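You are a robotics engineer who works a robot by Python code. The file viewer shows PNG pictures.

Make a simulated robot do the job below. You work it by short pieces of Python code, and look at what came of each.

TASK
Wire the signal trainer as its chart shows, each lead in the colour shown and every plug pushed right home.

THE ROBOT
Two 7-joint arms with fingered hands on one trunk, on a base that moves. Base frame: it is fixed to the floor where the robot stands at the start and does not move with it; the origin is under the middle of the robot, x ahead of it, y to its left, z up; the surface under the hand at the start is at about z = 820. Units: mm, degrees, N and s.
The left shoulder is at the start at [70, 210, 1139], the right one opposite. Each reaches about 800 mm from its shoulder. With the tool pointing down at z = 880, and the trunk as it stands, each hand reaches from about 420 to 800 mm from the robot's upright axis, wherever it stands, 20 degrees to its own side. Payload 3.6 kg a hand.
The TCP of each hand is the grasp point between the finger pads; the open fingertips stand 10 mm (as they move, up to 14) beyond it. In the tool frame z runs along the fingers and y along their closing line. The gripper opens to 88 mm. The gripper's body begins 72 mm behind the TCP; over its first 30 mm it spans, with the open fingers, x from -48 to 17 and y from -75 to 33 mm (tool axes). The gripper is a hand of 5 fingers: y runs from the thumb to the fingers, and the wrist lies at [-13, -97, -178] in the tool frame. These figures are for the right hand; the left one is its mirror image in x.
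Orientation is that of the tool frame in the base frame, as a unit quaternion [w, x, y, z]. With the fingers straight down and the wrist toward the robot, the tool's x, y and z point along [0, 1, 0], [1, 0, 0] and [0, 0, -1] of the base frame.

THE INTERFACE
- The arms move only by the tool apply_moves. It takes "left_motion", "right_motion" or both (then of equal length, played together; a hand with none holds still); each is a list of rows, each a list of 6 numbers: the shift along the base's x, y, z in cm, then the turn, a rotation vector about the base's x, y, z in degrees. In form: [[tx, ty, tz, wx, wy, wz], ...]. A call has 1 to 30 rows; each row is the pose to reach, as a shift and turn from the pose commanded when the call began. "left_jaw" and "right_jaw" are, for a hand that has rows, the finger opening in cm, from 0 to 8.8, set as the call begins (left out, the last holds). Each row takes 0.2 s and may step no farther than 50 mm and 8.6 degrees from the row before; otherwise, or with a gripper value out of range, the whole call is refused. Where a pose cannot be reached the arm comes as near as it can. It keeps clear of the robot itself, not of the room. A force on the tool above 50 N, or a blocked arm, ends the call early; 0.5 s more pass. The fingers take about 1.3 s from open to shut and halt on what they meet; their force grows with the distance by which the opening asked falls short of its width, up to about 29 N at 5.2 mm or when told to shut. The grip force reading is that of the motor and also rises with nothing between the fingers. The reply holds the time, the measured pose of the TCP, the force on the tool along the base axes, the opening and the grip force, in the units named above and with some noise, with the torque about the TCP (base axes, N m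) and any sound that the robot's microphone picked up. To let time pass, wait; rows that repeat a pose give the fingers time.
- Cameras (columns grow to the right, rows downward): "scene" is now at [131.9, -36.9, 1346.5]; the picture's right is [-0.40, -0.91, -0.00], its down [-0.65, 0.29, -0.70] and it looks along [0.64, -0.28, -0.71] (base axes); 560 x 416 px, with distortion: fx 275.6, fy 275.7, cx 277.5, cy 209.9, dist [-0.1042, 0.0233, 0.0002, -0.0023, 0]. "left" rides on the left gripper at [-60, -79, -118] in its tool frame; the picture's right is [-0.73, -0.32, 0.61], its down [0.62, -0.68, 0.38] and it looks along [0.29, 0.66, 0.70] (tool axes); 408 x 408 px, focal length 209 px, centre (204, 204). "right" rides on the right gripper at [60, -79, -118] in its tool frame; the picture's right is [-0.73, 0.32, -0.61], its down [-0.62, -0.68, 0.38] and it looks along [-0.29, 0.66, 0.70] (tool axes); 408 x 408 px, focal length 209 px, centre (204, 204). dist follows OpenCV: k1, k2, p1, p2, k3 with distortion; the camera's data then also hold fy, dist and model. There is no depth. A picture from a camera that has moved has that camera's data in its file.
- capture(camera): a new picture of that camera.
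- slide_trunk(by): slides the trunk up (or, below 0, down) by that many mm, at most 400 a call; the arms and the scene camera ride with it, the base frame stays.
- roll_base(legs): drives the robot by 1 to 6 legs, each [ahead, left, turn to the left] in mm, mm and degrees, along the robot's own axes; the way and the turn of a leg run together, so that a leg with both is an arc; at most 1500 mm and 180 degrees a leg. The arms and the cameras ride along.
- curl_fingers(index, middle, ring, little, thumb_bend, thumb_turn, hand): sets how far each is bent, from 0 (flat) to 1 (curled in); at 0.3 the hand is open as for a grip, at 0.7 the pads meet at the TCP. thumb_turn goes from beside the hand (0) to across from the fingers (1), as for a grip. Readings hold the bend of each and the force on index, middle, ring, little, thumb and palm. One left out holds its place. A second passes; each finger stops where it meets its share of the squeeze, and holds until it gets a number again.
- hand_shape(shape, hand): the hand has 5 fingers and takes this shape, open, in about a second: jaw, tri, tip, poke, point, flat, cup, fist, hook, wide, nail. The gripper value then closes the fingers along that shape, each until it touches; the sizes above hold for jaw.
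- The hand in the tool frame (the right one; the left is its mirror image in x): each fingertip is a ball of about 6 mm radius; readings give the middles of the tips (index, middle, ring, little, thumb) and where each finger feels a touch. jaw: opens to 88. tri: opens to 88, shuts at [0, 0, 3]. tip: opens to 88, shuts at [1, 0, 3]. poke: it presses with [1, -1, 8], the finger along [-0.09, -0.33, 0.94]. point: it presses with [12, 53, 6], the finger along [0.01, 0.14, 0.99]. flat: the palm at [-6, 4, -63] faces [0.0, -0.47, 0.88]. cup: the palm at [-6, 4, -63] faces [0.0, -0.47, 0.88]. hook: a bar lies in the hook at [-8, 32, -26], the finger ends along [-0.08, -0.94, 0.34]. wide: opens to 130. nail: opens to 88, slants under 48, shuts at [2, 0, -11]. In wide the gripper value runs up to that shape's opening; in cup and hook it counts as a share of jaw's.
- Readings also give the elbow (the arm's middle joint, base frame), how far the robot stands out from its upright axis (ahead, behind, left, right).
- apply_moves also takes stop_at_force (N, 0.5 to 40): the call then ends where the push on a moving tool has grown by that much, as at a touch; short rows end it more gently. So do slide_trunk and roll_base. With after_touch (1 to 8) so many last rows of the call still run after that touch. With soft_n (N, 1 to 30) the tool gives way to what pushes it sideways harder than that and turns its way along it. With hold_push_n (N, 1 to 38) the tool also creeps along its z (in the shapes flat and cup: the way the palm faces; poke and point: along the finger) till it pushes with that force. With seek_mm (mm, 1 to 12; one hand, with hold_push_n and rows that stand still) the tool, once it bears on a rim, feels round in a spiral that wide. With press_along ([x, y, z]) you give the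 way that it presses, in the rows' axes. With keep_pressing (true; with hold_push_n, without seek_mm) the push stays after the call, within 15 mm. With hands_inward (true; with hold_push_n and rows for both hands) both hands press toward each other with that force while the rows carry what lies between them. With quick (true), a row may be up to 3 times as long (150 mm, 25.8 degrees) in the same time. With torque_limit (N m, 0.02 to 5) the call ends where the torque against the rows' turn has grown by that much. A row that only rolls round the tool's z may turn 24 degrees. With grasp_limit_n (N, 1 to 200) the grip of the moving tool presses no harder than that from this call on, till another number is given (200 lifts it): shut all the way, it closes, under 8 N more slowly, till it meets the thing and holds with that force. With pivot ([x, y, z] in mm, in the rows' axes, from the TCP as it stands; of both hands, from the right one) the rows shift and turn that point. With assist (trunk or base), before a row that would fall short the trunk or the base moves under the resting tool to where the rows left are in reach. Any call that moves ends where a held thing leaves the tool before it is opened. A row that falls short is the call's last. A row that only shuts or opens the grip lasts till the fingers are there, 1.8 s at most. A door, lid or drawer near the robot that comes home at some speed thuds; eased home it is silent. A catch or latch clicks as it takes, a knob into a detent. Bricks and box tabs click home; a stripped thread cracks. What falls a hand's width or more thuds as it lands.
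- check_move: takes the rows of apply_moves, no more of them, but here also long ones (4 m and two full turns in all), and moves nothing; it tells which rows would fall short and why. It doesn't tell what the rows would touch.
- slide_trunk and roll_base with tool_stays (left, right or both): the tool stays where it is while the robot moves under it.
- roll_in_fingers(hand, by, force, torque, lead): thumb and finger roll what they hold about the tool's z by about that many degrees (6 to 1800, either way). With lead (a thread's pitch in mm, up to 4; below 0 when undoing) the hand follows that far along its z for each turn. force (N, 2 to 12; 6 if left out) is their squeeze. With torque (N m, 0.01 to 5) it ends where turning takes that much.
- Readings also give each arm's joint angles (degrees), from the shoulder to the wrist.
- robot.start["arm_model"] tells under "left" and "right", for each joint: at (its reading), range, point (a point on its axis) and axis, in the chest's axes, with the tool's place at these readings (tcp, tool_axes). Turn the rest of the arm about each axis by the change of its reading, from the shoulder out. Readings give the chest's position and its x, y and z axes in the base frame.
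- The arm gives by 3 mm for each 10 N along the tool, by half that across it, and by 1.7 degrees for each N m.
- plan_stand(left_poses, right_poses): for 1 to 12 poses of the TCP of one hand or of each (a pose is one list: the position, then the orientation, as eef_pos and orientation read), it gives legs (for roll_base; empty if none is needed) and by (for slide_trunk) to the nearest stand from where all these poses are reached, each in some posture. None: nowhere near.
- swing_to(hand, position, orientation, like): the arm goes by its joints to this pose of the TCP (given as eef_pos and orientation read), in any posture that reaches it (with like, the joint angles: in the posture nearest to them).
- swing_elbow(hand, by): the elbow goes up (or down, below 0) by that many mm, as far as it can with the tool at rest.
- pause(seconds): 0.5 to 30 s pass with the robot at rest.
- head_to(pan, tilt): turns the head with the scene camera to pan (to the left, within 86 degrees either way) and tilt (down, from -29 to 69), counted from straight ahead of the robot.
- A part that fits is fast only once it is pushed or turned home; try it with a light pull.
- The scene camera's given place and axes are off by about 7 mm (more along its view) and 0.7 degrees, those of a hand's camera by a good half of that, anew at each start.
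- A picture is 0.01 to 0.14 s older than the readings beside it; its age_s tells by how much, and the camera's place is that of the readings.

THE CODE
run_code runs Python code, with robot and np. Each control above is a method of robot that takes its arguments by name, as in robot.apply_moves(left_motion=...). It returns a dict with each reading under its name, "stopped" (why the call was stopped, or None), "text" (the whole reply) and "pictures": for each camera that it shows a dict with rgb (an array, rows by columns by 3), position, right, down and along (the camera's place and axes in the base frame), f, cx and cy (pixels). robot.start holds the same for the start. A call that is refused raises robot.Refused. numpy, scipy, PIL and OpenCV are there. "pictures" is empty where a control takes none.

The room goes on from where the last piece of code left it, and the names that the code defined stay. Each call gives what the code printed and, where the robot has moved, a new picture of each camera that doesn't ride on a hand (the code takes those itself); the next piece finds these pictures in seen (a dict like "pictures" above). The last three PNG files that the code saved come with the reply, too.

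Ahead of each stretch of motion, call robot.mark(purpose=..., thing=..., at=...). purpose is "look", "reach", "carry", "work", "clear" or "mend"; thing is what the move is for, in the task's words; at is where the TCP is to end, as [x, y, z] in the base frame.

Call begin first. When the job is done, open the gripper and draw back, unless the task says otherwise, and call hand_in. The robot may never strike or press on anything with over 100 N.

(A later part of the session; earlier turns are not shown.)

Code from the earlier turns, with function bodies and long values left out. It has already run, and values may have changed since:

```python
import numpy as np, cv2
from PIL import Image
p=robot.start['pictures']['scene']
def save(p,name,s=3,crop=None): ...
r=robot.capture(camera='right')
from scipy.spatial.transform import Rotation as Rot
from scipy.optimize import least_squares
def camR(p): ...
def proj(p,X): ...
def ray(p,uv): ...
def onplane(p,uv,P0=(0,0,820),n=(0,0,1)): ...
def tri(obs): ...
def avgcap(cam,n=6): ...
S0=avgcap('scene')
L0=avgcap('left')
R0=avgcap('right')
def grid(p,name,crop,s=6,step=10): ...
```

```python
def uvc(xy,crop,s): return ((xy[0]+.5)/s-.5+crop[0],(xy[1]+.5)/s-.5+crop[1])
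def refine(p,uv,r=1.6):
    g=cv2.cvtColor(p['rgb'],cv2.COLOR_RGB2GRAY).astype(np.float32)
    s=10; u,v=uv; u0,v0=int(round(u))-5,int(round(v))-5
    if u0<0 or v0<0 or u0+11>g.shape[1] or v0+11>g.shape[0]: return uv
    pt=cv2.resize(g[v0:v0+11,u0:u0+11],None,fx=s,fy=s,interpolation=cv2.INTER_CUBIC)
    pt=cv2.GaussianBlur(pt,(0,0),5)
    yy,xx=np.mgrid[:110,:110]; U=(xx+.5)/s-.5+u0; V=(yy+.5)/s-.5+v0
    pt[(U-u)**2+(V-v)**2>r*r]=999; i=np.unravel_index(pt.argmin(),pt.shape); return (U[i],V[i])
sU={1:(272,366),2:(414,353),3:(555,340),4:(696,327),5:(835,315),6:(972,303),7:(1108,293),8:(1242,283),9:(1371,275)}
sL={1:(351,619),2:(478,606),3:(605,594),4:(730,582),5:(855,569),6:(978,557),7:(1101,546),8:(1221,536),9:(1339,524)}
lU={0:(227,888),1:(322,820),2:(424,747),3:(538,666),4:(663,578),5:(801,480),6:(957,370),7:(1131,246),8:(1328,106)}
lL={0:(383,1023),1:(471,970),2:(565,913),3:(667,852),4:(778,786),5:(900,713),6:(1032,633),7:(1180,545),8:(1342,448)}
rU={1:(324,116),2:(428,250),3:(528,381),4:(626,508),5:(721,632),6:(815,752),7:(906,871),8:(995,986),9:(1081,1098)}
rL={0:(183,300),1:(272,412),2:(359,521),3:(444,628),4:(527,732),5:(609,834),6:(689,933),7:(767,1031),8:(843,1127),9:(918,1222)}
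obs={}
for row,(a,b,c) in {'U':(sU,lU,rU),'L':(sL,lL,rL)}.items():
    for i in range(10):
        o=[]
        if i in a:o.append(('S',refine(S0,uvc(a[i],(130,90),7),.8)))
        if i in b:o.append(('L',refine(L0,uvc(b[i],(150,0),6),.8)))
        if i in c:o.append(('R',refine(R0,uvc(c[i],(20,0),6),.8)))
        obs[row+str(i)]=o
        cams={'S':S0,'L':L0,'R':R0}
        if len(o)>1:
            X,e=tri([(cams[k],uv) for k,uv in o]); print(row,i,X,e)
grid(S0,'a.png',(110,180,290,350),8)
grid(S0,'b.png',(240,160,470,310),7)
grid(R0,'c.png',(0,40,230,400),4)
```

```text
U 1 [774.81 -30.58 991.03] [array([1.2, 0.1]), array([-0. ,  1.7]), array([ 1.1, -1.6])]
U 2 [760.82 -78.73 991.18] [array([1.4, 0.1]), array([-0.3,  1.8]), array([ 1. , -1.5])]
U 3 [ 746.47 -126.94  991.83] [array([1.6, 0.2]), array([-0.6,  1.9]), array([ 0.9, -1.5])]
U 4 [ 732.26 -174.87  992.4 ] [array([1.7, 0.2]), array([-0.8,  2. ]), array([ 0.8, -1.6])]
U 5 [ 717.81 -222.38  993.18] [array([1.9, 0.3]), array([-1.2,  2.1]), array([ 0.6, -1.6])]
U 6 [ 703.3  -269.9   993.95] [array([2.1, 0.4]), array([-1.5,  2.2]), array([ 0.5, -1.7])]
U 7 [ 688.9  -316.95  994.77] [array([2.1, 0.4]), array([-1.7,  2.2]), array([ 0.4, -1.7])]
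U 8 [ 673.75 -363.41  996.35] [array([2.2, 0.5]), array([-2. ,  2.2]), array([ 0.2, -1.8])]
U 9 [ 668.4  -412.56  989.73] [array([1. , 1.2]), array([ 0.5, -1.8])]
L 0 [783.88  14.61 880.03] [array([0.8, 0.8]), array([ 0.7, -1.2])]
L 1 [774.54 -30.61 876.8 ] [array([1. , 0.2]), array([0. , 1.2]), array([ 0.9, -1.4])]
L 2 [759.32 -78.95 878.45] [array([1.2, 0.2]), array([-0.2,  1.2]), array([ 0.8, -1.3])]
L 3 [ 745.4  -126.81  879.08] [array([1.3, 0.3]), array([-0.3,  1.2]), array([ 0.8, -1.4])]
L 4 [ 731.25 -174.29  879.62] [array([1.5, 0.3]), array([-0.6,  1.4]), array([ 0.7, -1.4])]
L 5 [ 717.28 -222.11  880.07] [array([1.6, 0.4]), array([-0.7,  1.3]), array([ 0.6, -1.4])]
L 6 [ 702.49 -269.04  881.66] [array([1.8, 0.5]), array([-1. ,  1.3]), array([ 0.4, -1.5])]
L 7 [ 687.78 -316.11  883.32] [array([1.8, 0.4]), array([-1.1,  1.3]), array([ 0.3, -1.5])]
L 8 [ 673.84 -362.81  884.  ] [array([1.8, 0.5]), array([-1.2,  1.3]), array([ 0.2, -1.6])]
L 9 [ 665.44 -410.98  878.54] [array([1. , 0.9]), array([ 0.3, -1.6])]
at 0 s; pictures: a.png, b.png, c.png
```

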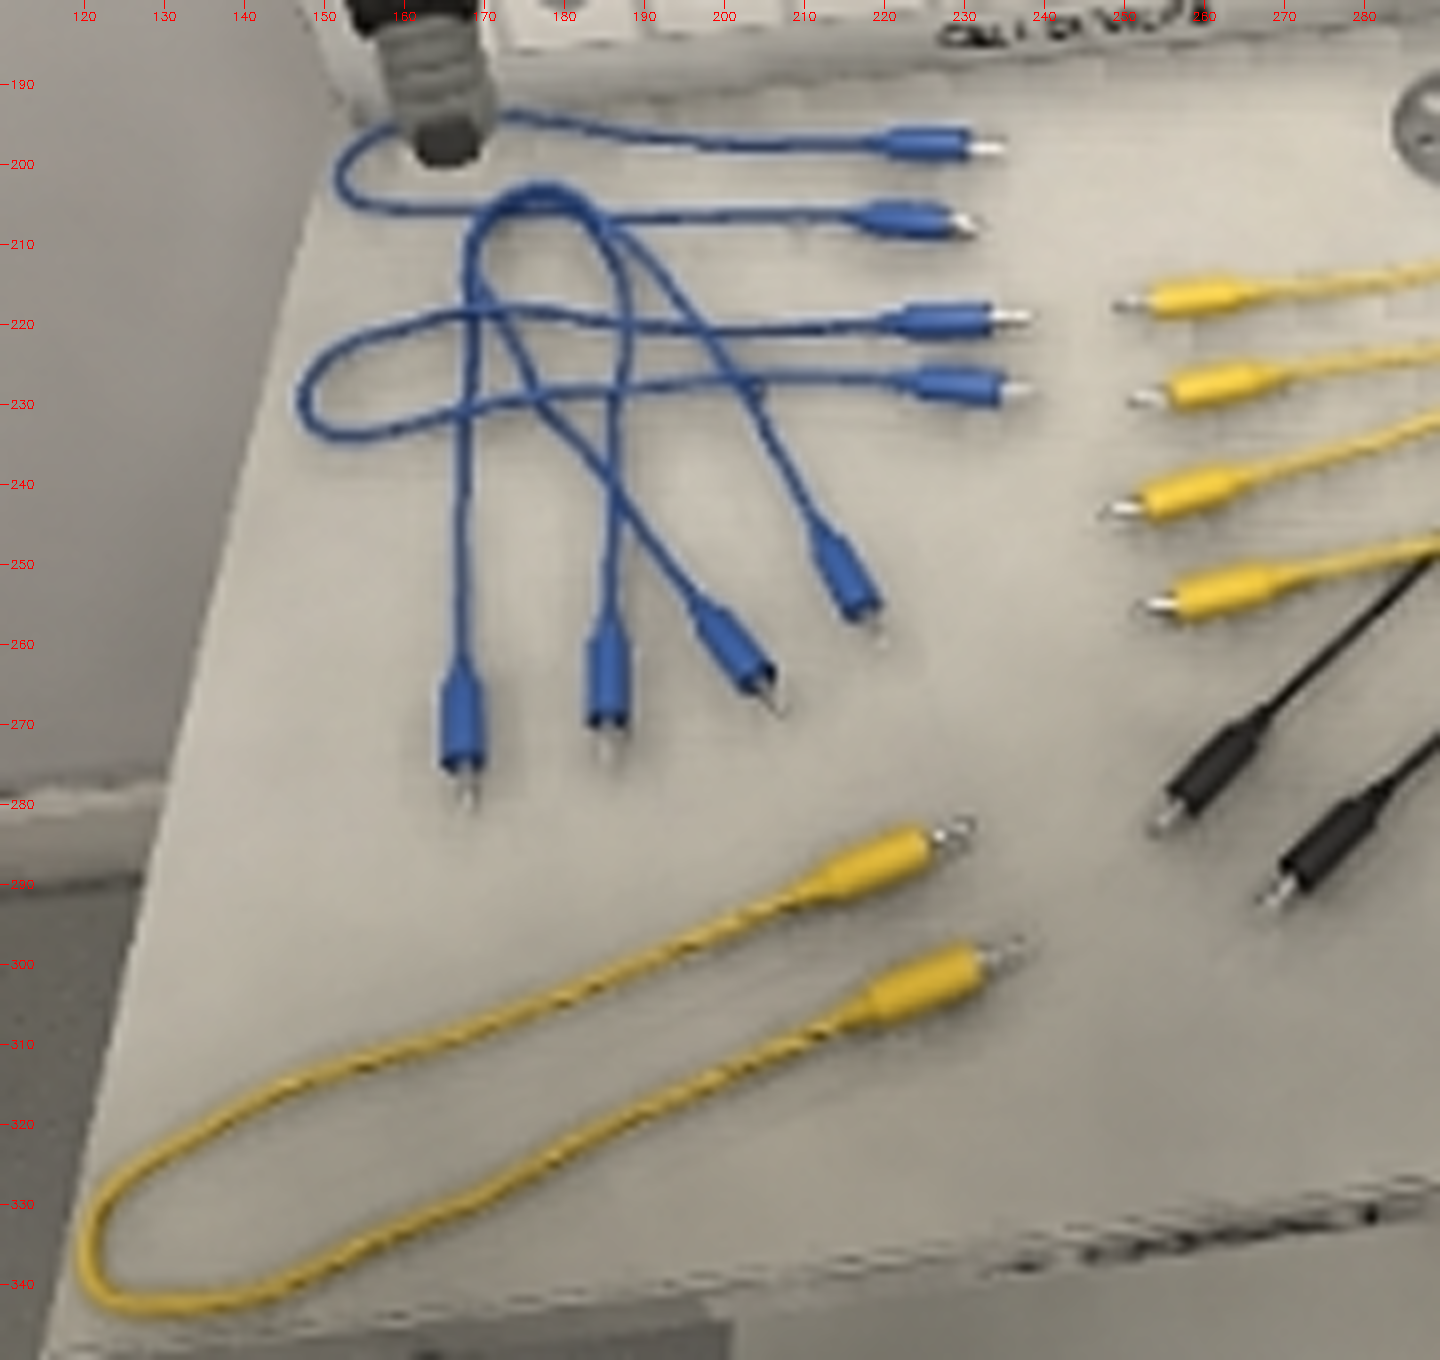

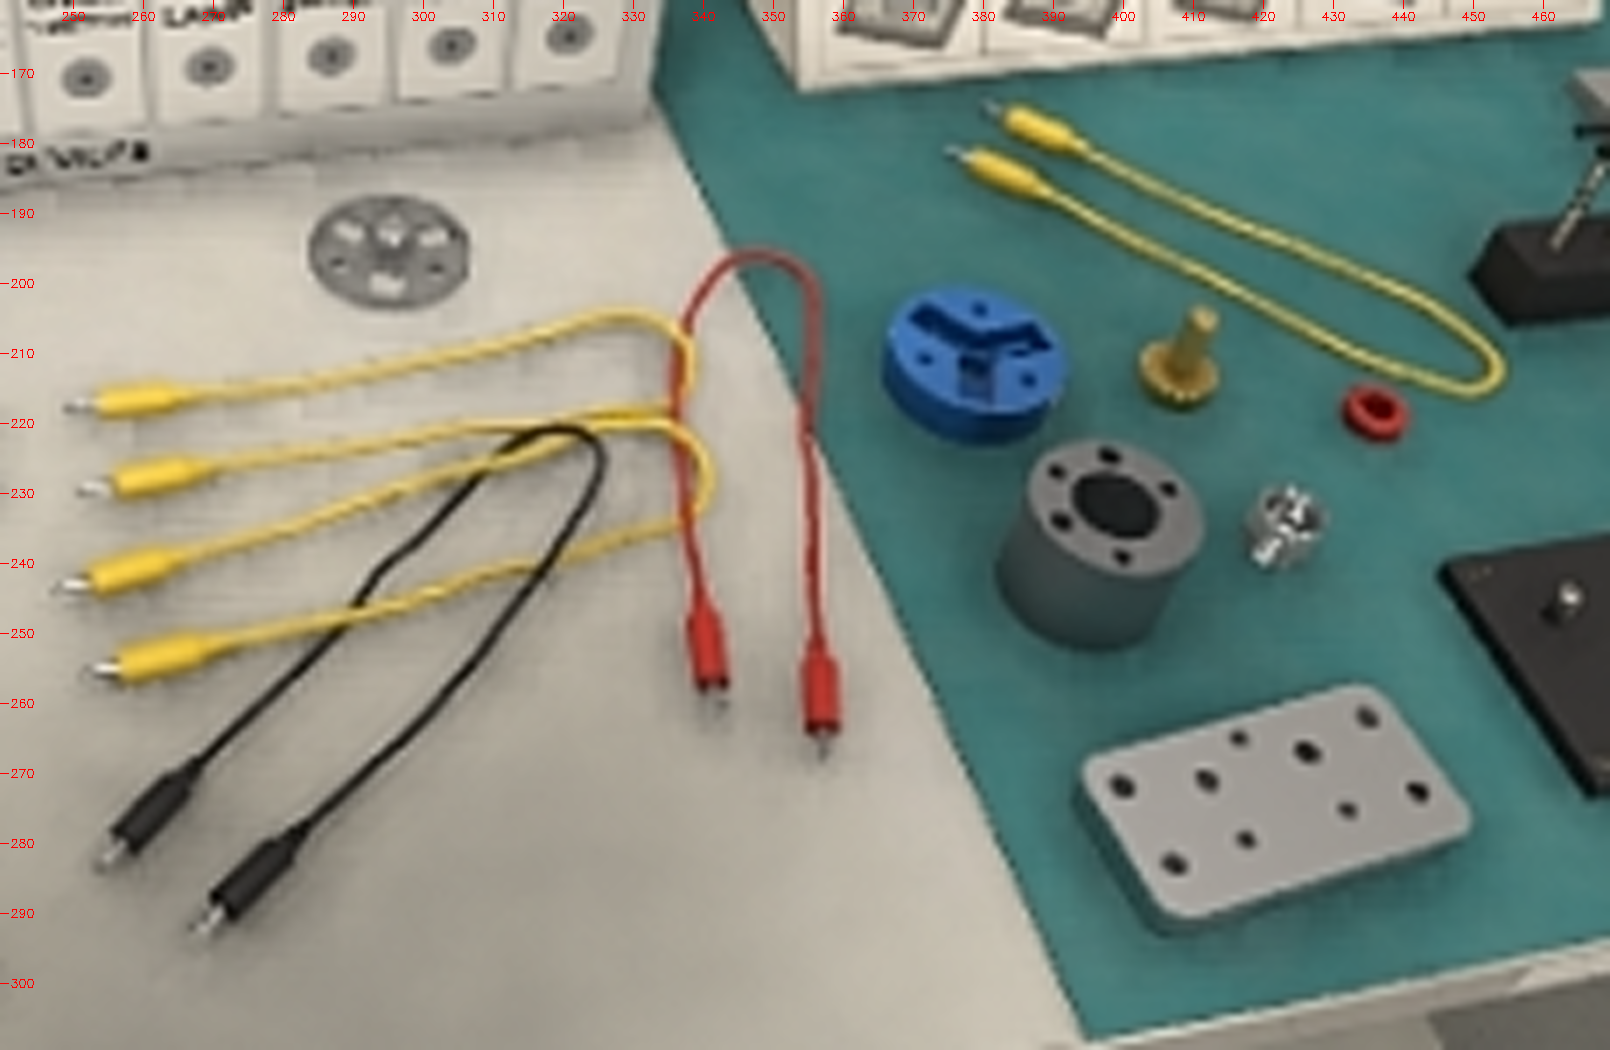

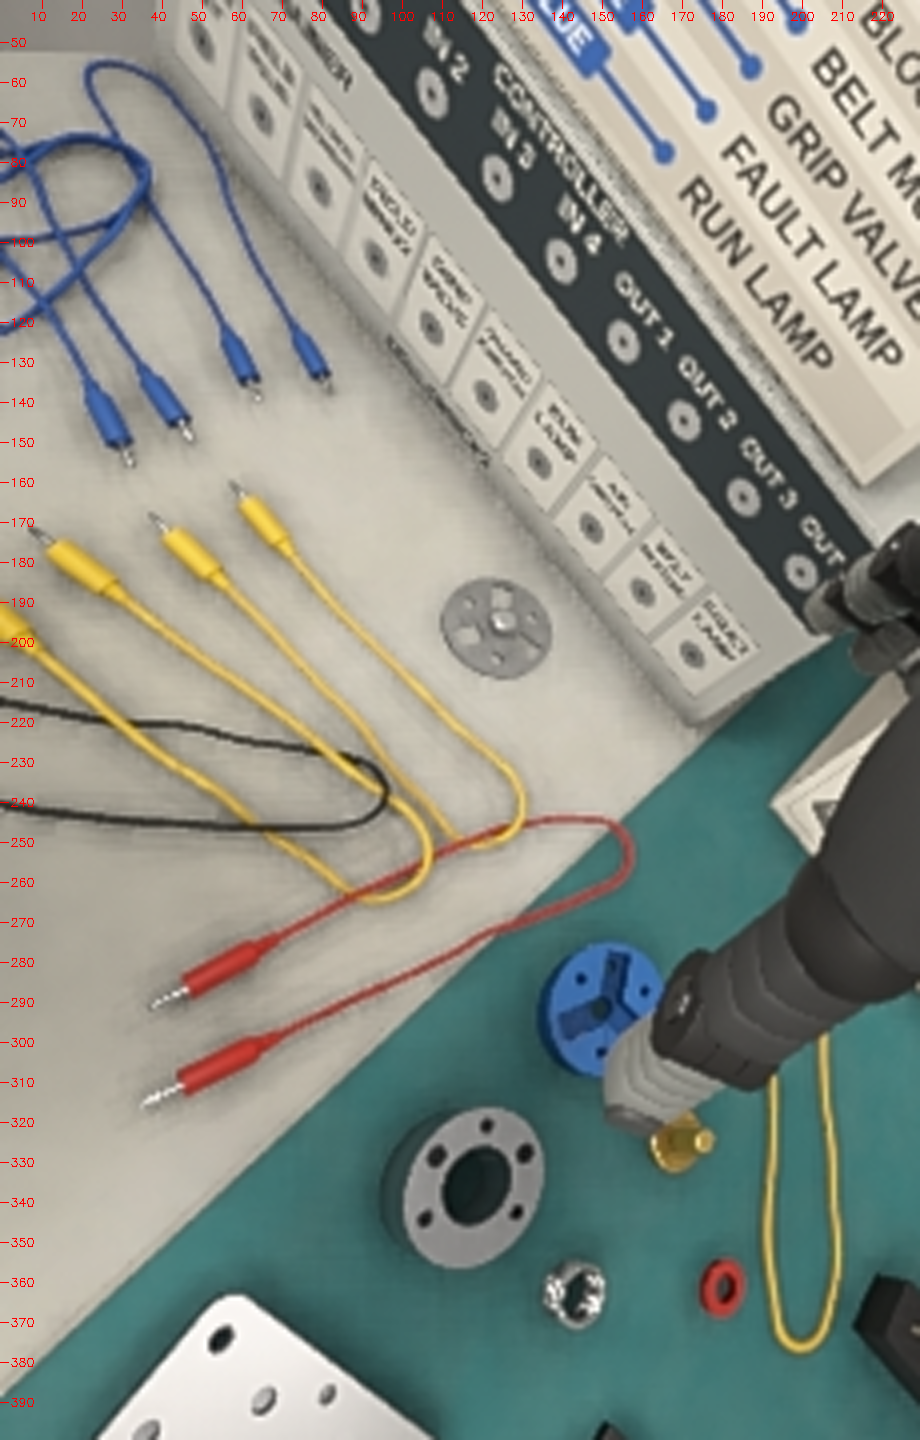

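```python
def Q2R(q): return Rot.from_quat([q[1],q[2],q[3],q[0]]).as_matrix()
def R2Q(R):
    q=Rot.from_matrix(R).as_quat(); return [q[3],q[0],q[1],q[2]]
def corr(p,c):
    # c: 3 shift (camera axes, mm), 3 turn (camera axes, deg)
    R=camR(p); q=dict(p); q['position']=np.array(p['position'])+R.T@c[:3]
    R2=(R.T@Rot.from_rotvec(np.radians(c[3:6])).as_matrix()).T
    q['right'],q['down'],q['along']=R2; return q
def sockpos(g,name):
    # g: x,y of column 4.5, yaw, pitch, zU, zL
    i=int(name[1:]); a=np.radians(g[2]); r=np.array([np.sin(a),-np.cos(a),0])
    return np.array([g[0],g[1],g[4] if name[0]=='U' else g[5]])+r*(i-4.5)*g[3]
# table points: plug body centres seen by several cameras
Lfull=lambda xy:uvc(xy,(150,0),6); Rf=lambda xy:uvc(xy,(20,0),6); Sa=lambda xy:uvc(xy,(110,180),8); Sb=lambda xy:uvc(xy,(240,160),7); Rc=lambda xy:uvc(xy,(0,40),4)
tp={'A1':[('S',Sa((928,145))),('L',Lfull((790,965))),('R',Rf((348,777)))],
    'A2':[('S',Sa((909,219))),('L',Lfull((800,1037))),('R',Rf((241,780)))],
    'E1':[('S',Sb((135,402))),('L',Lfull((1078,1020))),('R',Rf((271,1016)))],
    'E2':[('S',Sb((152,477))),('L',Lfull((1138,1102))),('R',Rf((163,1068)))],
    'R1':[('S',Sb((708,655))),('R',Rc((221,970)))],
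    'R2':[('S',Sb((820,695))),('R',Rc((217,1068)))]}
cams={'S':S0,'L':L0,'R':R0}
def unpack(x): return {'S':x[0:6],'L':x[6:12],'R':x[12:18]},x[18:24],x[24],x[25:].reshape(-1,2)
def res(x):
    C,g,zp,P=unpack(x); cc={k:corr(cams[k],C[k]) for k in cams}; r=[]
    for n,o in obs.items():
        for k,uv in o: r+=list((proj(cc[k],sockpos(g,n))[0]-uv)/.2)
    for (n,o),xy in zip(tp.items(),P):
        for k,uv in o: r+=list((proj(cc[k],[*xy,zp])[0]-uv)/.5)
    r+=list(C['S']/[4,4,6,.45,.45,.45])+list(C['L']/[2.5,2.5,3,.27,.27,.27])+list(C['R']/[2.5,2.5,3,.27,.27,.27])
    return np.array(r)
P0=np.array([onplane(S0,o[0][1],(0,0,827))[0,:2] for o in tp.values()])
x0=np.r_[np.zeros(18),724,-198,-16.7,50,992,879,827,P0.ravel()]
sol=least_squares(res,x0); C,G,zp,P=unpack(sol.x)
print(C,G,zp,P,np.sqrt(np.mean(sol.fun**2)))
print(np.sqrt(np.diag(np.linalg.inv(sol.jac.T@sol.jac)))[18:25])
def ortho(p,name,z=824,xr=(250,850),yr=(250,-750),s=1.6,ret=False):
    xs=np.arange(xr[1],xr[0],-1/s); ys=np.arange(yr[0],yr[1],-1/s)
    X,Y=np.meshgrid(xs,ys,indexing='ij'); Pw=np.c_[X.ravel(),Y.ravel(),np.full(X.size,z)]
    uv=proj(p,Pw).astype(np.float32); dep=(Pw-p['position'])@np.array(p['along']); uv[dep<10]=-10
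    uv=uv.reshape(*X.shape,2)
    im=cv2.remap(p['rgb'],uv[...,0],uv[...,1],cv2.INTER_CUBIC)
    if ret: return im
    st=50 if s<4 else 10
    for x in range(int(xr[0]//st+1)*st,int(xr[1]),st):
        r=int((xr[1]-x)*s); cv2.putText(im,str(x),(2,r+4),0,.45,(255,0,0),1)
        for y in range(int(yr[1]//st+1)*st,int(yr[0]),st):
            cv2.circle(im,(int((yr[0]-y)*s),r),1,(255,0,0),-1)
    for y in range(int(yr[1]//st+1)*st,int(yr[0]),st):
        cv2.putText(im,str(y),(int((yr[0]-y)*s)-15,14),0,.45,(255,0,0),1)
    Image.fromarray(im).save(name)
ortho(corr(S0,C['S']),'a.png',zp)
ortho(corr(L0,C['L']),'b.png',zp,(300,800),(200,-300),2.5)
ortho(corr(R0,C['R']),'c.png',zp,(300,800),(0,-650),2.3)
```

```text
{'S': array([ 4.1 , -0.75, -1.85, -0.25,  0.18,  0.28]), 'L': array([-0.44, -0.17,  3.98, -0.27,  0.44, -0.12]), 'R': array([-0.08,  0.24, -2.68,  0.12,  0.22, -0.08])} [ 720.29 -199.79  -15.59   49.19  994.15  881.14] 833.1994325600983 [[ 690.89 -136.56]
 [ 658.34 -119.26]
 [ 587.65 -190.4 ]
 [ 549.9  -182.81]
 [ 405.49 -322.03]
 [ 375.59 -345.99]] 0.4461615046177866
[5.65 2.08 0.18 0.63 4.45 5.85 6.32]
at 0 s; pictures: a.png, b.png, c.png
```

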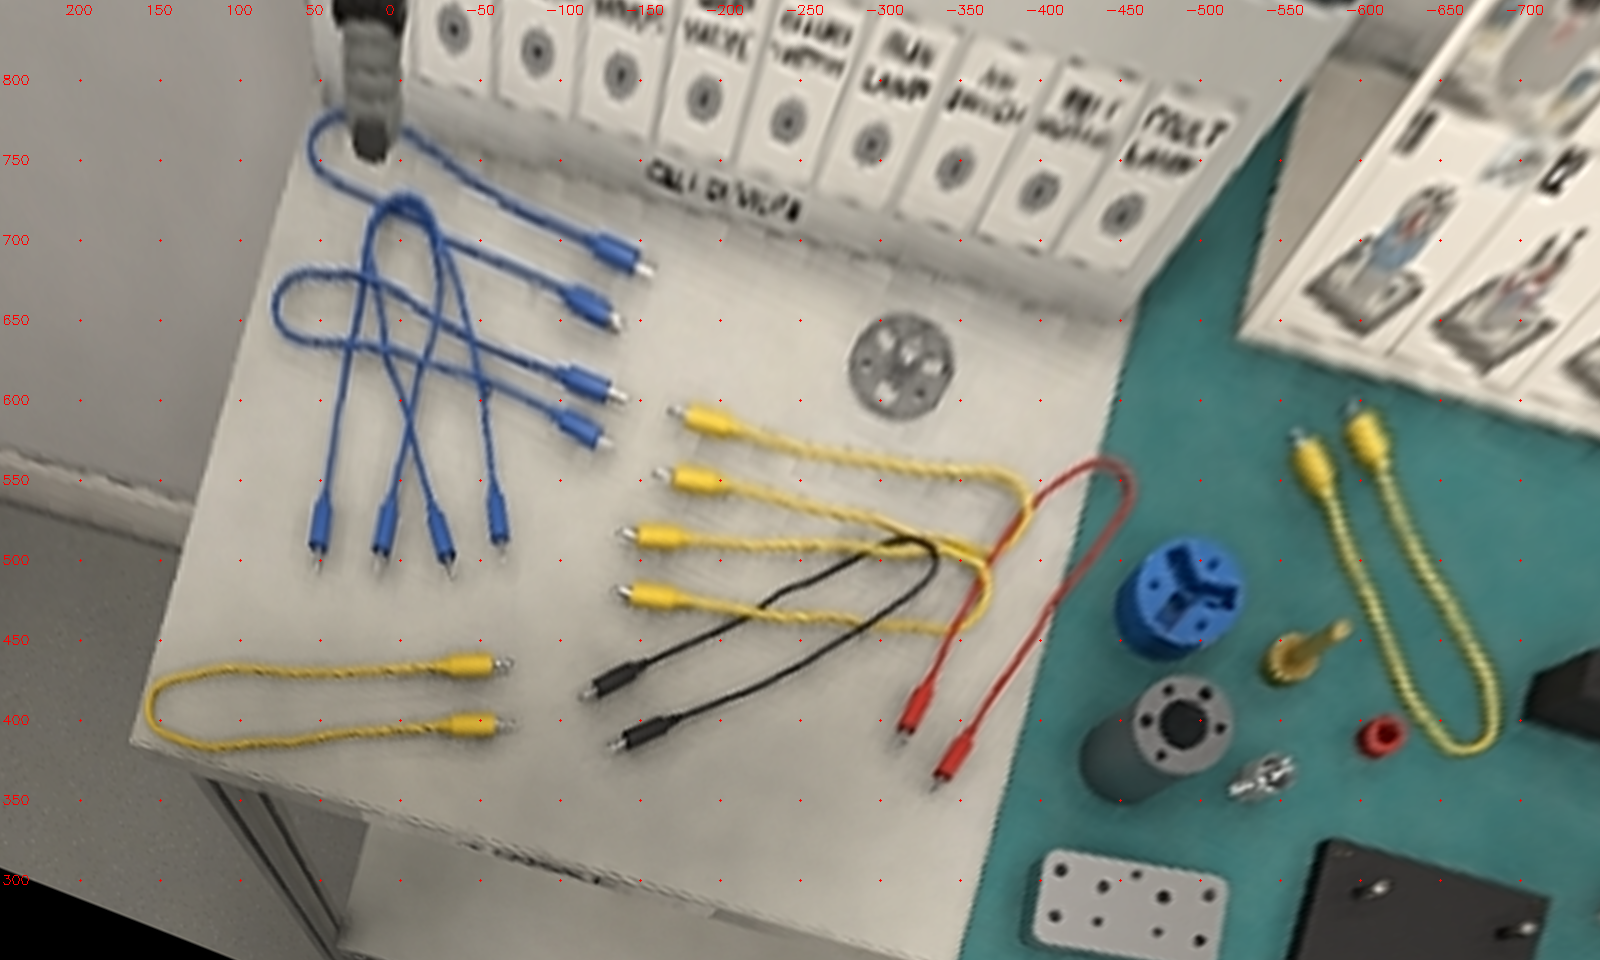

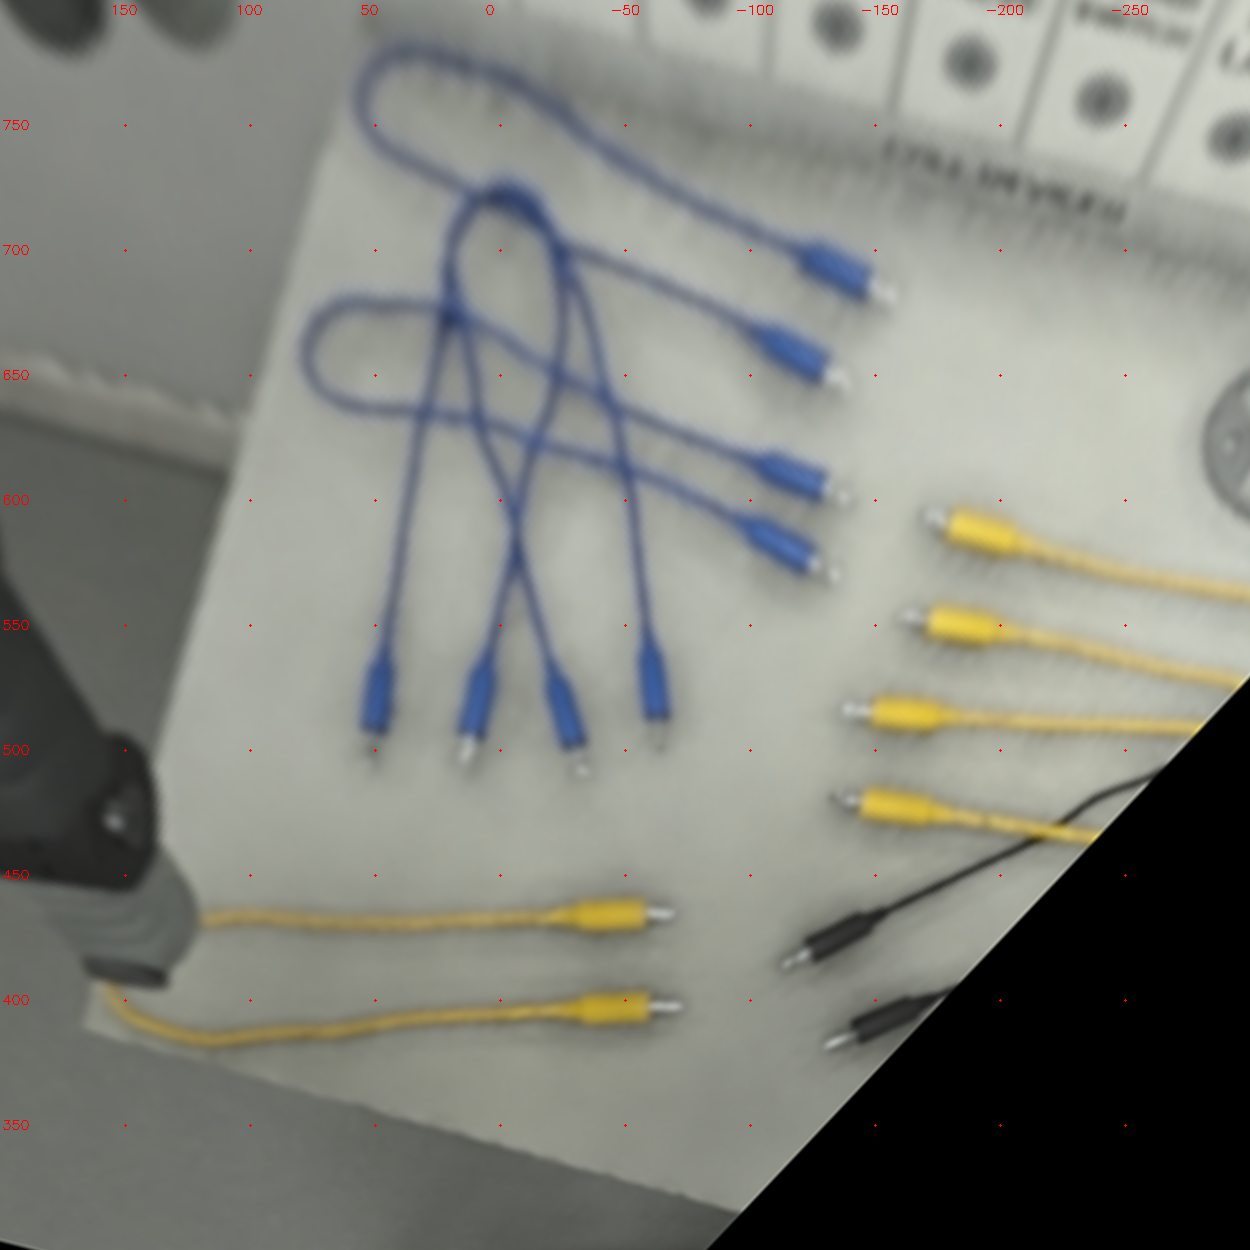

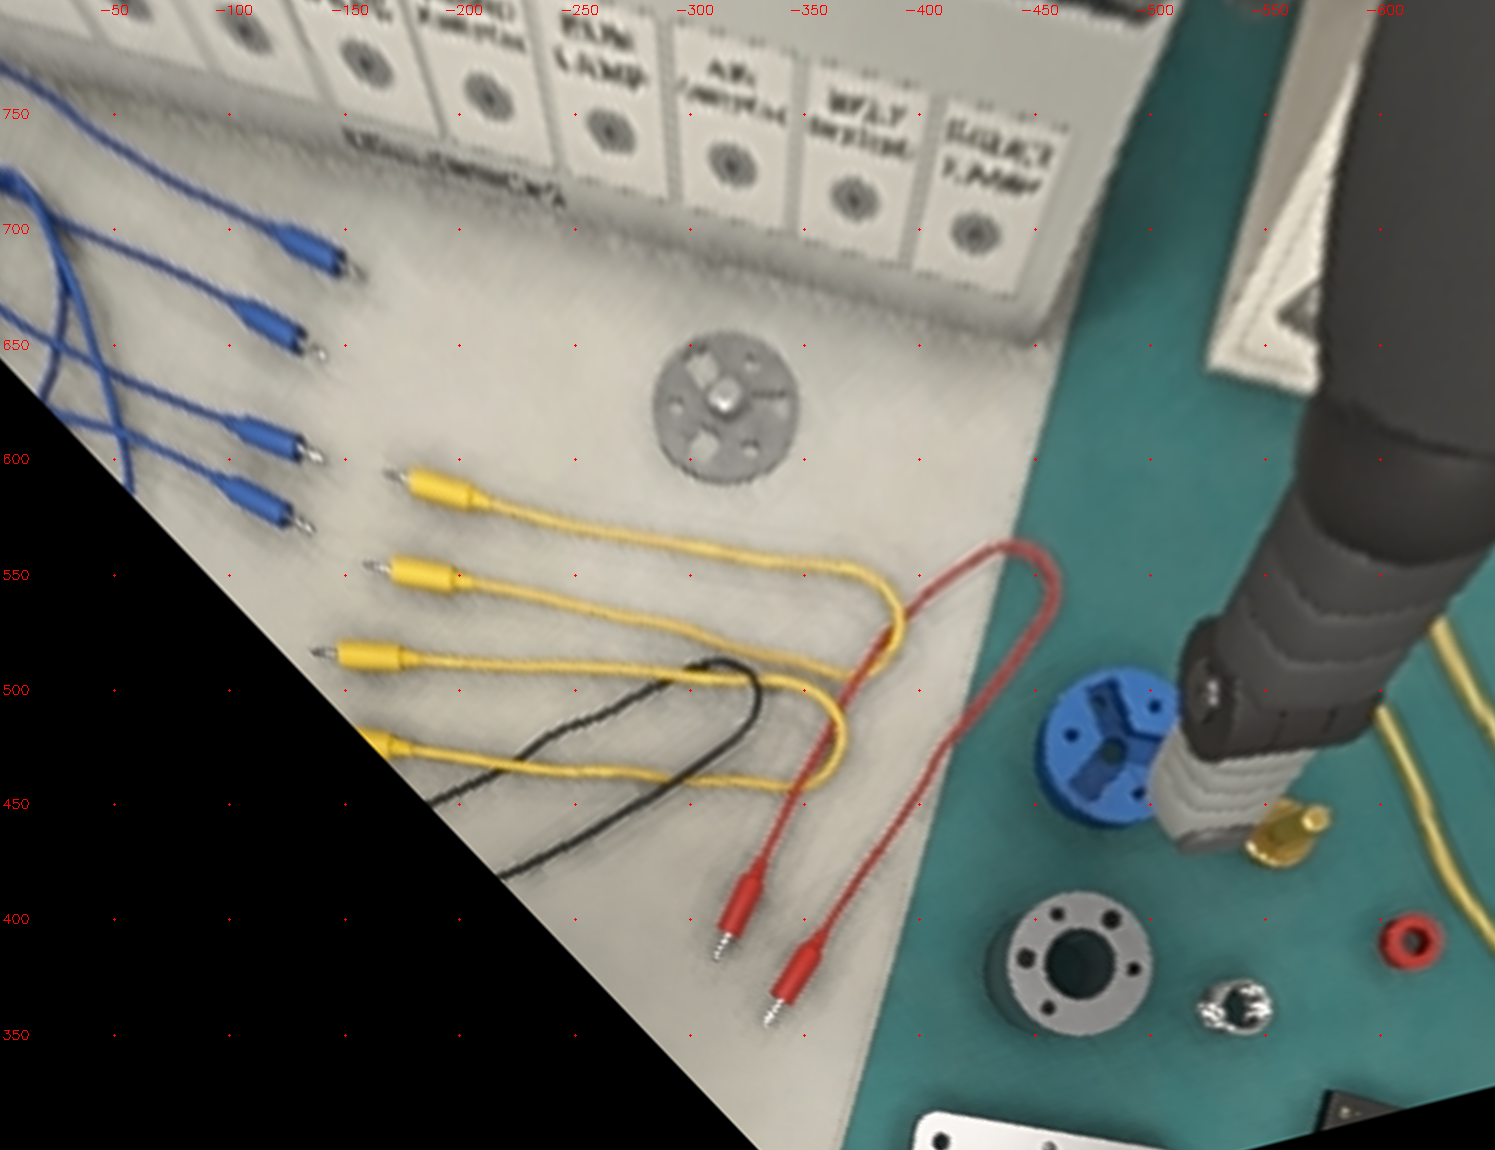

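```python
def res2(x):
    C,g,zp,P=unpack(x); return np.r_[res(x),(g[3]-50)/.3,(zp-825.5)/2]
sol=least_squares(res2,sol.x); C,G,zp,P=unpack(sol.x); print(C,G,zp)
AM=robot.start['arm_model']
def rod(a,t):
    K=np.array([[0,-a[2],a[1]],[a[2],0,-a[0]],[-a[1],a[0],0]]); return np.eye(3)+np.sin(t)*K+(1-np.cos(t))*K@K
MD={}
for h in AM:
    m=AM[h]; ax=np.array(m['axis']); ax/=np.linalg.norm(ax,axis=1,keepdims=True)
    u,s,vt=np.linalg.svd(np.array(m['tool_axes']).T)
    MD[h]=dict(at=np.array(m['at']),rng=np.array(m['range']),pt=np.array(m['point']),ax=ax,tcp=np.array(m['tcp']),R=u@vt)
def fk(h,q):
    m=MD[h]; R=np.eye(3); t=np.zeros(3); pts=[];axs=[]
    for i in range(7):
        pts.append(R@m['pt'][i]+t); axs.append(R@m['ax'][i])
        Ri=rod(m['ax'][i],np.radians(q[i]-m['at'][i])); ti=m['pt'][i]-Ri@m['pt'][i]
        t=R@ti+t; R=R@Ri
    return R@m['tcp']+t,R@m['R'],np.array(pts),np.array(axs)
def rotvec(R): return Rot.from_matrix(R).as_rotvec()
def ik(h,p,R,q0,it=60,center=0.3):
    m=MD[h]; q=np.array(q0,float); lo,hi=m['rng'].T; mid=(lo+hi)/2; half=(hi-lo)/2
    for k in range(it):
        pp,RR,pts,axs=fk(h,q); e=np.r_[(p-pp)/200,rotvec(R@RR.T)]
        J=np.vstack([np.cross(axs,pp-pts).T/200,axs.T])
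        Ji=J.T@np.linalg.inv(J@J.T+2e-3*np.eye(6)); dq=Ji@e
        if k<it-12:
            u=(q-mid)/half; dq+=(np.eye(7)-Ji@J)@(-center*u**5)
        n=np.abs(dq).max()
        if n>.35:dq*=.35/n
        q=np.clip(q+np.degrees(dq),lo+.5,hi-.5)
    pp,RR,pts,axs=fk(h,q)
    return q,np.linalg.norm(p-pp)+200*np.linalg.norm(rotvec(R@RR.T)),np.minimum(q-lo,hi-q).min(),pts
def Rz(d): return rod(np.array([0,0,1.]),np.radians(d))
def toolR(h,yaw,t,roll=0,pitch=0):
    # plug points along yaw; tool z leans t toward the pin; roll>0 = supination
    d=np.array([1,0,0.]); t=np.radians(t); z=np.array([np.sin(t),0,-np.cos(t)]); x=np.array([np.cos(t),0,np.sin(t)])
    if h=='left': x=-x
    R=np.c_[x,np.cross(z,x),z]
    R=rod(d,np.radians(roll if h=='right' else -roll))@R
    return Rz(yaw)@rod(np.array([0,-1.,0]),np.radians(pitch))@R
rng=np.random.default_rng(0)
def best(h,p,R,stand,n=6):
    c=np.array([stand[0],stand[1],stand[3]]); Rc=Rz(stand[2]); pc=Rc.T@(p-c); Rr=Rc.T@R; out=[]
    seeds=[MD['left']['at']*([1,1,1,1,1,1,1] if h=='left' else [1,1,-1,1,-1,-1,-1]), MD['right']['at']*([1,1,1,1,1,1,1] if h=='right' else [1,1,-1,1,-1,-1,-1])]
    seeds+=[rng.uniform(*MD[h]['rng'].T) for i in range(n)]
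    for s in seeds:
        q,e,mg,pts=ik(h,pc,Rr,s)
        if e<2: out.append((mg,q,Rc@pts[3]+c))
    out.sort(key=lambda o:-o[0]); return out
PY=G[2]; NP=np.array([np.cos(np.radians(PY)),np.sin(np.radians(PY)),0])
import time; t0=time.time()
stand=(3,0,PY,1100)
for nme in ['L0','L2','L4','L5','L7','L9','U4','U9']:
    s=nme+': '
    for roll in (0,20,40,60,80):
        o=best('right',sockpos(G,nme)-15*NP,toolR('right',PY,35,roll),stand,2)
        s+=' r%d %s'%(roll,'%3.0f'%o[0][0] if o else ' --')
    print(s, o[0][1].round() if o else '')
print(time.time()-t0)
```

```text
{'S': array([ 3.32,  0.71, -4.45, -0.3 ,  0.17,  0.27]), 'L': array([-1.17,  0.5 ,  5.05, -0.3 ,  0.43, -0.11]), 'R': array([ 1.15,  1.23, -1.48,  0.1 ,  0.23, -0.08])} [ 726.43 -200.04  -15.59   49.92  989.19  874.46] 825.8979193560231
L0:  r0  -- r20  -- r40  -- r60  -- r80  -- 
L2:  r0  -- r20  -- r40  -- r60  -- r80  -- 
L4:  r0  -- r20  -- r40  -- r60  25 r80  -- 
L5:  r0  -- r20  -- r40   3 r60  19 r80  -- 
L7:  r0   4 r20  -- r40  12 r60  28 r80  31 [ 70.  26. -68.  50.  95. -50. 133.]
L9:  r0   8 r20   5 r40  23 r60   9 r80  10 [  89.   -4.  120.   41.  115.   71. -107.]
U4:  r0  -- r20  -- r40  -- r60  21 r80  32 [ 89.  12. -85.  50. -82.  49. -25.]
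U9:  r0   1 r20   6 r40  15 r60  20 r80  21 [ 87.  36. -81.  47. -66.  60. -55.]
7.145649433135986
at 0 s; pictures: none, as the robot has not moved
```

```python
def meet(pts,axs):
    A=np.zeros((3,3));b=np.zeros(3)
    for p,a in zip(pts,axs): M=np.eye(3)-np.outer(a,a);A+=M;b+=M@p
    X=np.linalg.solve(A,b); return X,[np.linalg.norm(np.cross(X-p,a)).round(2) for p,a in zip(pts,axs)]
for h in MD:
    p0,R0_,pts,axs=fk(h,np.zeros(7)); m=MD[h]
    S,e1=meet(pts[:3],axs[:3]); W,e2=meet(pts[4:],axs[4:])
    m.update(S=S,W0=W,E0=pts[3],ax0=axs,R0=R0_,wt=R0_.T@(W-p0))
    print(h,S,e1,W,e2,m['wt']); print(pts); print(axs); print(R0_)
```

```text
left [ 67.89 211.8    0.01] [np.float64(0.01), np.float64(0.0), np.float64(0.01)] [  68.93  210.91 -597.97] [np.float64(0.01), np.float64(0.01), np.float64(0.02)] [  12.55  -96.86 -177.81]
[[  67.9   143.9     0.1 ]
 [  67.9   211.8     0.01]
 [  68.05  211.67  -92.04]
 [  97.5   211.37 -306.66]
 [  68.55  211.2  -399.92]
 [  68.92  210.92 -597.97]
 [  69.06  210.82 -652.93]]
[[ 0. -1.  0.]
 [ 1. -0.  0.]
 [-0.  0.  1.]
 [ 0. -1.  0.]
 [-0.  0.  1.]
 [-0. -1.  0.]
 [-0.  0.  1.]]
[[-0.   0.8 -0.6]
 [ 1.  -0.  -0. ]
 [-0.  -0.6 -0.8]]
right [  67.92 -208.7     0.6 ] [np.float64(0.02), np.float64(0.01), np.float64(0.02)] [  68.88 -209.44 -597.45] [np.float64(0.01), np.float64(0.04), np.float64(0.03)] [ -12.56  -96.92 -177.82]
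[[  67.9  -140.8     0.5 ]
 [  67.9  -208.7     0.6 ]
 [  68.11 -208.81  -91.42]
 [  97.49 -209.05 -306.12]
 [  68.52 -209.17 -399.44]
 [  68.84 -209.42 -597.45]
 [  69.02 -209.52 -652.49]]
[[ 0. -1.  0.]
 [-1. -0. -0.]
 [ 0. -0. -1.]
 [-0. -1.  0.]
 [ 0. -0. -1.]
 [-0. -1.  0.]
 [ 0. -0. -1.]]
[[ 0.   0.8 -0.6]
 [ 1.  -0.  -0. ]
 [-0.  -0.6 -0.8]]
at 0 s; pictures: none, as the robot has not moved
```

```python
import warnings; warnings.filterwarnings('ignore')
PSI=np.radians(np.arange(0,360,4))
def ika(h,p,R):
    m=MD[h]; sg=1 if h=='left' else -1
    S=m['S']; W=p+R@m['wt']; d=np.linalg.norm(W-S)
    u=np.array([29.4,0,-306.7]); f=np.array([-28.6,0,-291.3]); lu,lf=np.linalg.norm(u),np.linalg.norm(f)
    c=(d*d-lu*lu-lf*lf)/(2*lu*lf)
    if abs(c)>1: return None
    q4=np.arccos(c)+np.arctan2(29.4,306.7)+np.arctan2(28.6,291.3)
    R4=rod(np.array([0,-1.,0]),q4); w0=(u+R4@f)/d; w=(W-S)/d
    a=np.cross(w0,w); Ra=rod(a/np.linalg.norm(a),np.arctan2(np.linalg.norm(a),w0@w))
    Rs=Rot.from_rotvec(PSI[:,None]*w).as_matrix()@Ra
    e=Rot.from_matrix(Rs).as_euler('YXZ',degrees=True)
    Rw=np.swapaxes(Rs@R4,1,2)@R@m['R0'].T
    z=Rot.from_matrix(Rw).as_euler('ZYZ',degrees=True)
    wrap=lambda x:(x+180)%360-180
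    sh=[np.c_[-e[:,0],sg*e[:,1],sg*e[:,2]], np.c_[-wrap(e[:,0]+180),sg*wrap(180-e[:,1]),sg*wrap(e[:,2]+180)]]
    wr=[np.c_[sg*z[:,0],-z[:,1],sg*z[:,2]], np.c_[sg*wrap(z[:,0]+180),z[:,1],sg*wrap(z[:,2]+180)]]
    Q=np.concatenate([np.c_[s,np.full(len(s),np.degrees(q4)),w_] for s in sh for w_ in wr])
    E=np.tile(S+Rs@u,(4,1)); lo,hi=m['rng'].T
    mg=np.minimum(Q-lo,hi-Q); mg[:,3]=np.minimum(Q[:,3]-20,hi[3]-Q[:,3])
    return Q,mg.min(1),E
def feas(h,p,R,stand,branch=None):
    c=np.array([stand[0],stand[1],stand[3]]); Rc=Rz(stand[2]); o=ika(h,Rc.T@(p-c),Rc.T@R)
    if o is None: return -99,None,None
    Q,mg,E=o; mg=mg.copy(); sg=1 if h=='left' else -1
    mg[(E[:,1]*sg<150)&(E[:,0]<230)]=-50; mg[(E[:,2]+stand[3]<930)&(E[:,0]>230)]=-50
    if branch is not None: mg[np.sign(Q[:,5])!=branch]=-60
    i=mg.argmax(); return mg[i],Q[i],Rc@E[i]+c
for h in MD:
    p_,R_,_,_=fk(h,[60,40,-30,80,50,-40,20]); Q,mg,E=ika(h,p_,R_); i=mg.argmax(); pp,RR,_,_=fk(h,Q[i]); print(Q[i],pp-p_,np.degrees(rotvec(RR@R_.T)))
for ahead in (735,690):
  for hz in (1000,1139):
    for zs,nm in((875,'L'),(989,'U')):
        print('ahead',ahead,'trunk',hz,nm,' lateral 100..-500')
        for roll in (0,20,40,60):
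            print('  roll',roll,[int(feas('right',np.array([ahead,y,zs]),toolR('right',0,35,roll),(0,0,0,hz))[0]) for y in range(100,-501,-50)])
```

```text
[ 87.91  53.68 -80.13  79.96  51.77 -20.53  50.49] [-0.09  0.91  0.56] [-0.04  0.02  0.05]
[ 92.19  53.95 -86.66  79.95  50.52 -18.43  54.93] [-0.25 -0.36  1.03] [-0.09 -0.02  0.12]
ahead 735 trunk 1000 L  lateral 100..-500
  roll 0 [-99, -99, -99, -99, 4, 6, 8, 9, 12, 15, 17, 20, 14]
  roll 20 [-99, -99, -99, 10, 12, 14, 16, 17, 19, 20, 22, 12, -99]
  roll 40 [-99, -99, 13, 21, 21, 23, 23, 23, 23, 22, 9, -99, -99]
  roll 60 [-99, 16, 26, 31, 31, 31, 29, 27, 22, 7, -99, -99, -99]
ahead 735 trunk 1000 U  lateral 100..-500
  roll 0 [-99, -99, -99, -99, -99, 2, 5, 7, 9, 11, 15, 15, -99]
  roll 20 [-99, -99, -99, -99, 4, 8, 10, 11, 11, 17, 8, -99, -99]
  roll 40 [-99, -99, -99, 8, 13, 14, 15, 14, 14, 3, -99, -99, -99]
  roll 60 [-99, -99, 14, 21, 21, 20, 19, 16, 6, -99, -99, -99, -99]
ahead 735 trunk 1139 L  lateral 100..-500
  roll 0 [-99, -99, -99, -99, -99, 11, 13, 15, 17, 21, 23, 15, -99]
  roll 20 [-99, -99, -99, 0, 18, 20, 22, 24, 26, 26, 19, 2, -99]
  roll 40 [-99, -99, 6, 20, 27, 30, 31, 30, 26, 18, -1, -99, -99]
  roll 60 [-99, 5, 19, 26, 29, 30, 28, 23, 14, -99, -99, -99, -99]
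ahead 735 trunk 1139 U  lateral 100..-500
  roll 0 [-99, -99, -99, -99, 5, 8, 9, 11, 12, 15, 18, 22, 14]
  roll 20 [-99, -99, -99, 12, 14, 16, 16, 19, 19, 22, 23, 13, -99]
  roll 40 [-99, -99, 14, 22, 23, 24, 24, 25, 25, 23, 10, -99, -99]
  roll 60 [-99, 16, 27, 32, 32, 31, 31, 30, 22, 8, -99, -99, -99]
ahead 690 trunk 1000 L  lateral 100..-500
  roll 0 [-99, -99, -1, 2, 4, 6, 6, 7, 9, 11, 13, 16, 19]
  roll 20 [-99, 2, 10, 12, 13, 14, 14, 16, 16, 18, 19, 22, 27]
  roll 40 [8, 17, 21, 21, 23, 22, 23, 24, 23, 23, 23, 23, 5]
  roll 60 [22, 30, 31, 31, 32, 31, 31, 29, 27, 26, 22, 0, -99]
ahead 690 trunk 1000 U  lateral 100..-500
  roll 0 [-99, -99, -99, -2, 1, 3, 4, 5, 6, 8, 10, 15, 22]
  roll 20 [-99, -99, 2, 6, 8, 9, 10, 10, 12, 12, 16, 23, 15]
  roll 40 [-99, 10, 14, 16, 16, 16, 17, 15, 15, 18, 16, 11, -99]
  roll 60 [17, 25, 25, 24, 25, 24, 23, 21, 18, 15, 9, -99, -99]
ahead 690 trunk 1139 L  lateral 100..-500
  roll 0 [-99, -99, -99, 5, 7, 8, 10, 10, 14, 16, 18, 24, 28]
  roll 20 [-99, -99, 13, 17, 17, 19, 19, 22, 23, 26, 28, 32, 24]
  roll 40 [5, 19, 26, 26, 28, 30, 30, 31, 32, 33, 34, 22, -99]
  roll 60 [20, 30, 37, 38, 38, 39, 40, 40, 38, 31, 18, -99, -99]
ahead 690 trunk 1139 U  lateral 100..-500
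  roll 0 [-99, -99, 0, 3, 5, 7, 7, 8, 9, 12, 14, 17, 21]
  roll 20 [-99, 3, 10, 12, 14, 15, 15, 17, 18, 19, 21, 24, 27]
  roll 40 [9, 18, 22, 23, 23, 24, 25, 24, 24, 25, 25, 24, 7]
  roll 60 [23, 30, 33, 33, 34, 33, 33, 32, 30, 28, 24, 1, -99]
at 0 s; pictures: none, as the robot has not moved
```

```python
for hz in (1139,1050):
  print('trunk',hz,'yaw',list(range(-180,180,30)))
  for x in (400,500,600,680):
    for y in (150,0,-150,-300):
        print(x,y,' '.join('%4d'%feas('right',np.array([x,y,826.]),toolR('right',yw,35,0),(0,0,0,hz))[0] for yw in range(-180,180,30)))
```

```text
trunk 1139 yaw [-180, -150, -120, -90, -60, -30, 0, 30, 60, 90, 120, 150]
400 150   22  -99  -99  -99  -99  -50  -17   -7    3   19   39   37
400 0   25    4  -11  -14   -9   -6   -2    1    8   14   25   42
400 -150   16    2   -3   -4    0    1   -1    6    4   12   26   32
400 -300    2   -5   -1   -5   -3   -5    0    4   11   25   34   18
500 150  -99  -99  -99  -99  -99  -99  -15   -1   13   32   37   26
500 0    4  -99  -99  -99  -99   -6    1    5   10   33   48   31
500 -150   -1  -99  -99  -17   -7    0    0    3   21   31   48   26
500 -300  -99  -99  -31   -3   -5   -1    0   12   28   44   35    6
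600 150  -99  -99  -99  -99  -99  -99  -99    1   18   28   23  -99
600 0  -99  -99  -99  -99  -99  -99    3   11   24   48   44  -99
600 -150  -99  -99  -99  -99  -99   -2    4   12   35   56   36  -99
600 -300  -99  -99  -99  -99    0    1    7   21   50   50   18  -99
680 150  -99  -99  -99  -99  -99  -99  -99  -99    6    3  -99  -99
680 0  -99  -99  -99  -99  -99  -99  -99   18   36   37  -99  -99
680 -150  -99  -99  -99  -99  -99  -99    9   22   44   40  -99  -99
680 -300  -99  -99  -99  -99  -99    7   14   30   50   20  -99  -99
trunk 1050 yaw [-180, -150, -120, -90, -60, -30, 0, 30, 60, 90, 120, 150]
400 150   24   -8  -99  -99  -99  -27  -15   -6    6   19   31   39
400 0   24    2  -14  -17  -10   -4    1    7    5    5   17   35
400 -150   13    0   -8   -7   -1    3    4   -3   -6    3   19   28
400 -300    0   -8   -5   -6   -5   -5    0   -5    2   17   35   17
500 150  -99  -99  -99  -99  -99  -99  -15    0   14   32   39   30
500 0    4  -99  -99  -99  -24   -7    3   10   15   26   41   30
500 -150   -2  -25  -32  -19   -8    0    3    4   13   24   42   23
500 -300  -20  -35  -27   -6   -7   -3    3   12   20   36   26    5
600 150  -99  -99  -99  -99  -99  -99  -99    1   18   30   27  -99
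600 0  -99  -99  -99  -99  -99  -99    2   12   24   45   45   11
600 -150  -99  -99  -99  -99  -99   -3    5   13   31   48   34    0
600 -300  -99  -99  -99  -99    1   -2    5   19   42   47   20  -99
680 150  -99  -99  -99  -99  -99  -99  -99  -99   13   18  -99  -99
680 0  -99  -99  -99  -99  -99  -99    0   16   33   45    8  -99
680 -150  -99  -99  -99  -99  -99  -99    7   19   39   49    4  -99
680 -300  -99  -99  -99  -99  -99    3   11   27   48   33  -99  -99
at 0 s; pictures: none, as the robot has not moved
```

```python
Sc=corr(S0,C['S']); Lc=corr(L0,C['L']); Rc_=corr(R0,C['R'])
def pf(X):
    X=np.atleast_2d(X); return (Rz(-PY)@X.T).T
print('leg foot',pf(onplane(Sc,[(211,403)],(0,0,0))))
print('table corners',pf(onplane(Sc,[(115.5,348),(394,308),(556,277),(152,192)],(0,0,820))))
for z in (150,250,300): print('shelf',z,pf(onplane(Sc,[(202,392),(440,350)],(0,0,z))))
for z in (150,250,350): print('base',z,onplane(Lc,[(347,405),(349,387),(360,372),(407,351)],(0,0,z)))
print('bench foot',pf(onplane(Sc,[(42,322)],(0,0,0))), 'wall',pf(onplane(Sc,[(30,298),(125,289)],(0,0,0))))
for z in (200,500,750,820): print('bench',z,pf(onplane(Lc,[(166,300),(168,400),(172,300),(174,400),(50,360),(40,400)],(0,0,z))).round().tolist())
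grid(L0,'a.png',(0,230,408,408),4,20)
grid(S0,'b.png',(0,230,560,416),3,20)
grid(S0,'c.png',(120,0,340,125),7,20)
```

```text
leg foot [[357.87 246.39   0.  ]]
table corners [[ 331.92  274.49  820.  ]
 [ 331.75 -272.66  820.  ]
 [ 326.4  -698.07  820.  ]
 [ 771.78  273.67  820.  ]]
shelf 150 [[ 374.74  252.75  150.  ]
 [ 366.75 -734.76  150.  ]]
shelf 250 [[ 354.57  231.44  250.  ]
 [ 347.25 -673.73  250.  ]]
shelf 300 [[ 344.49  220.78  300.  ]
 [ 337.5  -643.21  300.  ]]
base 150 [[157.51 217.65 150.  ]
 [197.74 176.2  150.  ]
 [223.08 111.2  150.  ]
 [227.1  -64.98 150.  ]]
base 250 [[173.25 191.47 250.  ]
 [209.92 153.69 250.  ]
 [233.01  94.46 250.  ]
 [236.67 -66.12 250.  ]]
base 350 [[188.99 165.29 350.  ]
 [222.1  131.19 350.  ]
 [242.94  77.71 350.  ]
 [246.25 -67.25 350.  ]]
bench foot [[ 814.29 1132.42    0.  ]] wall [[ 965.43 1263.46    0.  ]
 [ 960.21  723.36    0.  ]]
bench 200 [[610.0, 1123.0, 200.0], [108.0, 1120.0, 200.0], [599.0, 1067.0, 200.0], [109.0, 1075.0, 200.0], [377.0, 2695.0, 200.0], [92.0, 2709.0, 200.0]]
bench 500 [[536.0, 815.0, 500.0], [174.0, 812.0, 500.0], [528.0, 774.0, 500.0], [174.0, 780.0, 500.0], [368.0, 1949.0, 500.0], [162.0, 1960.0, 500.0]]
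bench 750 [[474.0, 558.0, 750.0], [228.0, 556.0, 750.0], [469.0, 531.0, 750.0], [229.0, 534.0, 750.0], [360.0, 1328.0, 750.0], [221.0, 1335.0, 750.0]]
bench 820 [[457.0, 486.0, 820.0], [244.0, 485.0, 820.0], [452.0, 462.0, 820.0], [244.0, 466.0, 820.0], [358.0, 1154.0, 820.0], [237.0, 1160.0, 820.0]]
at 0 s; pictures: a.png, b.png, c.png
```

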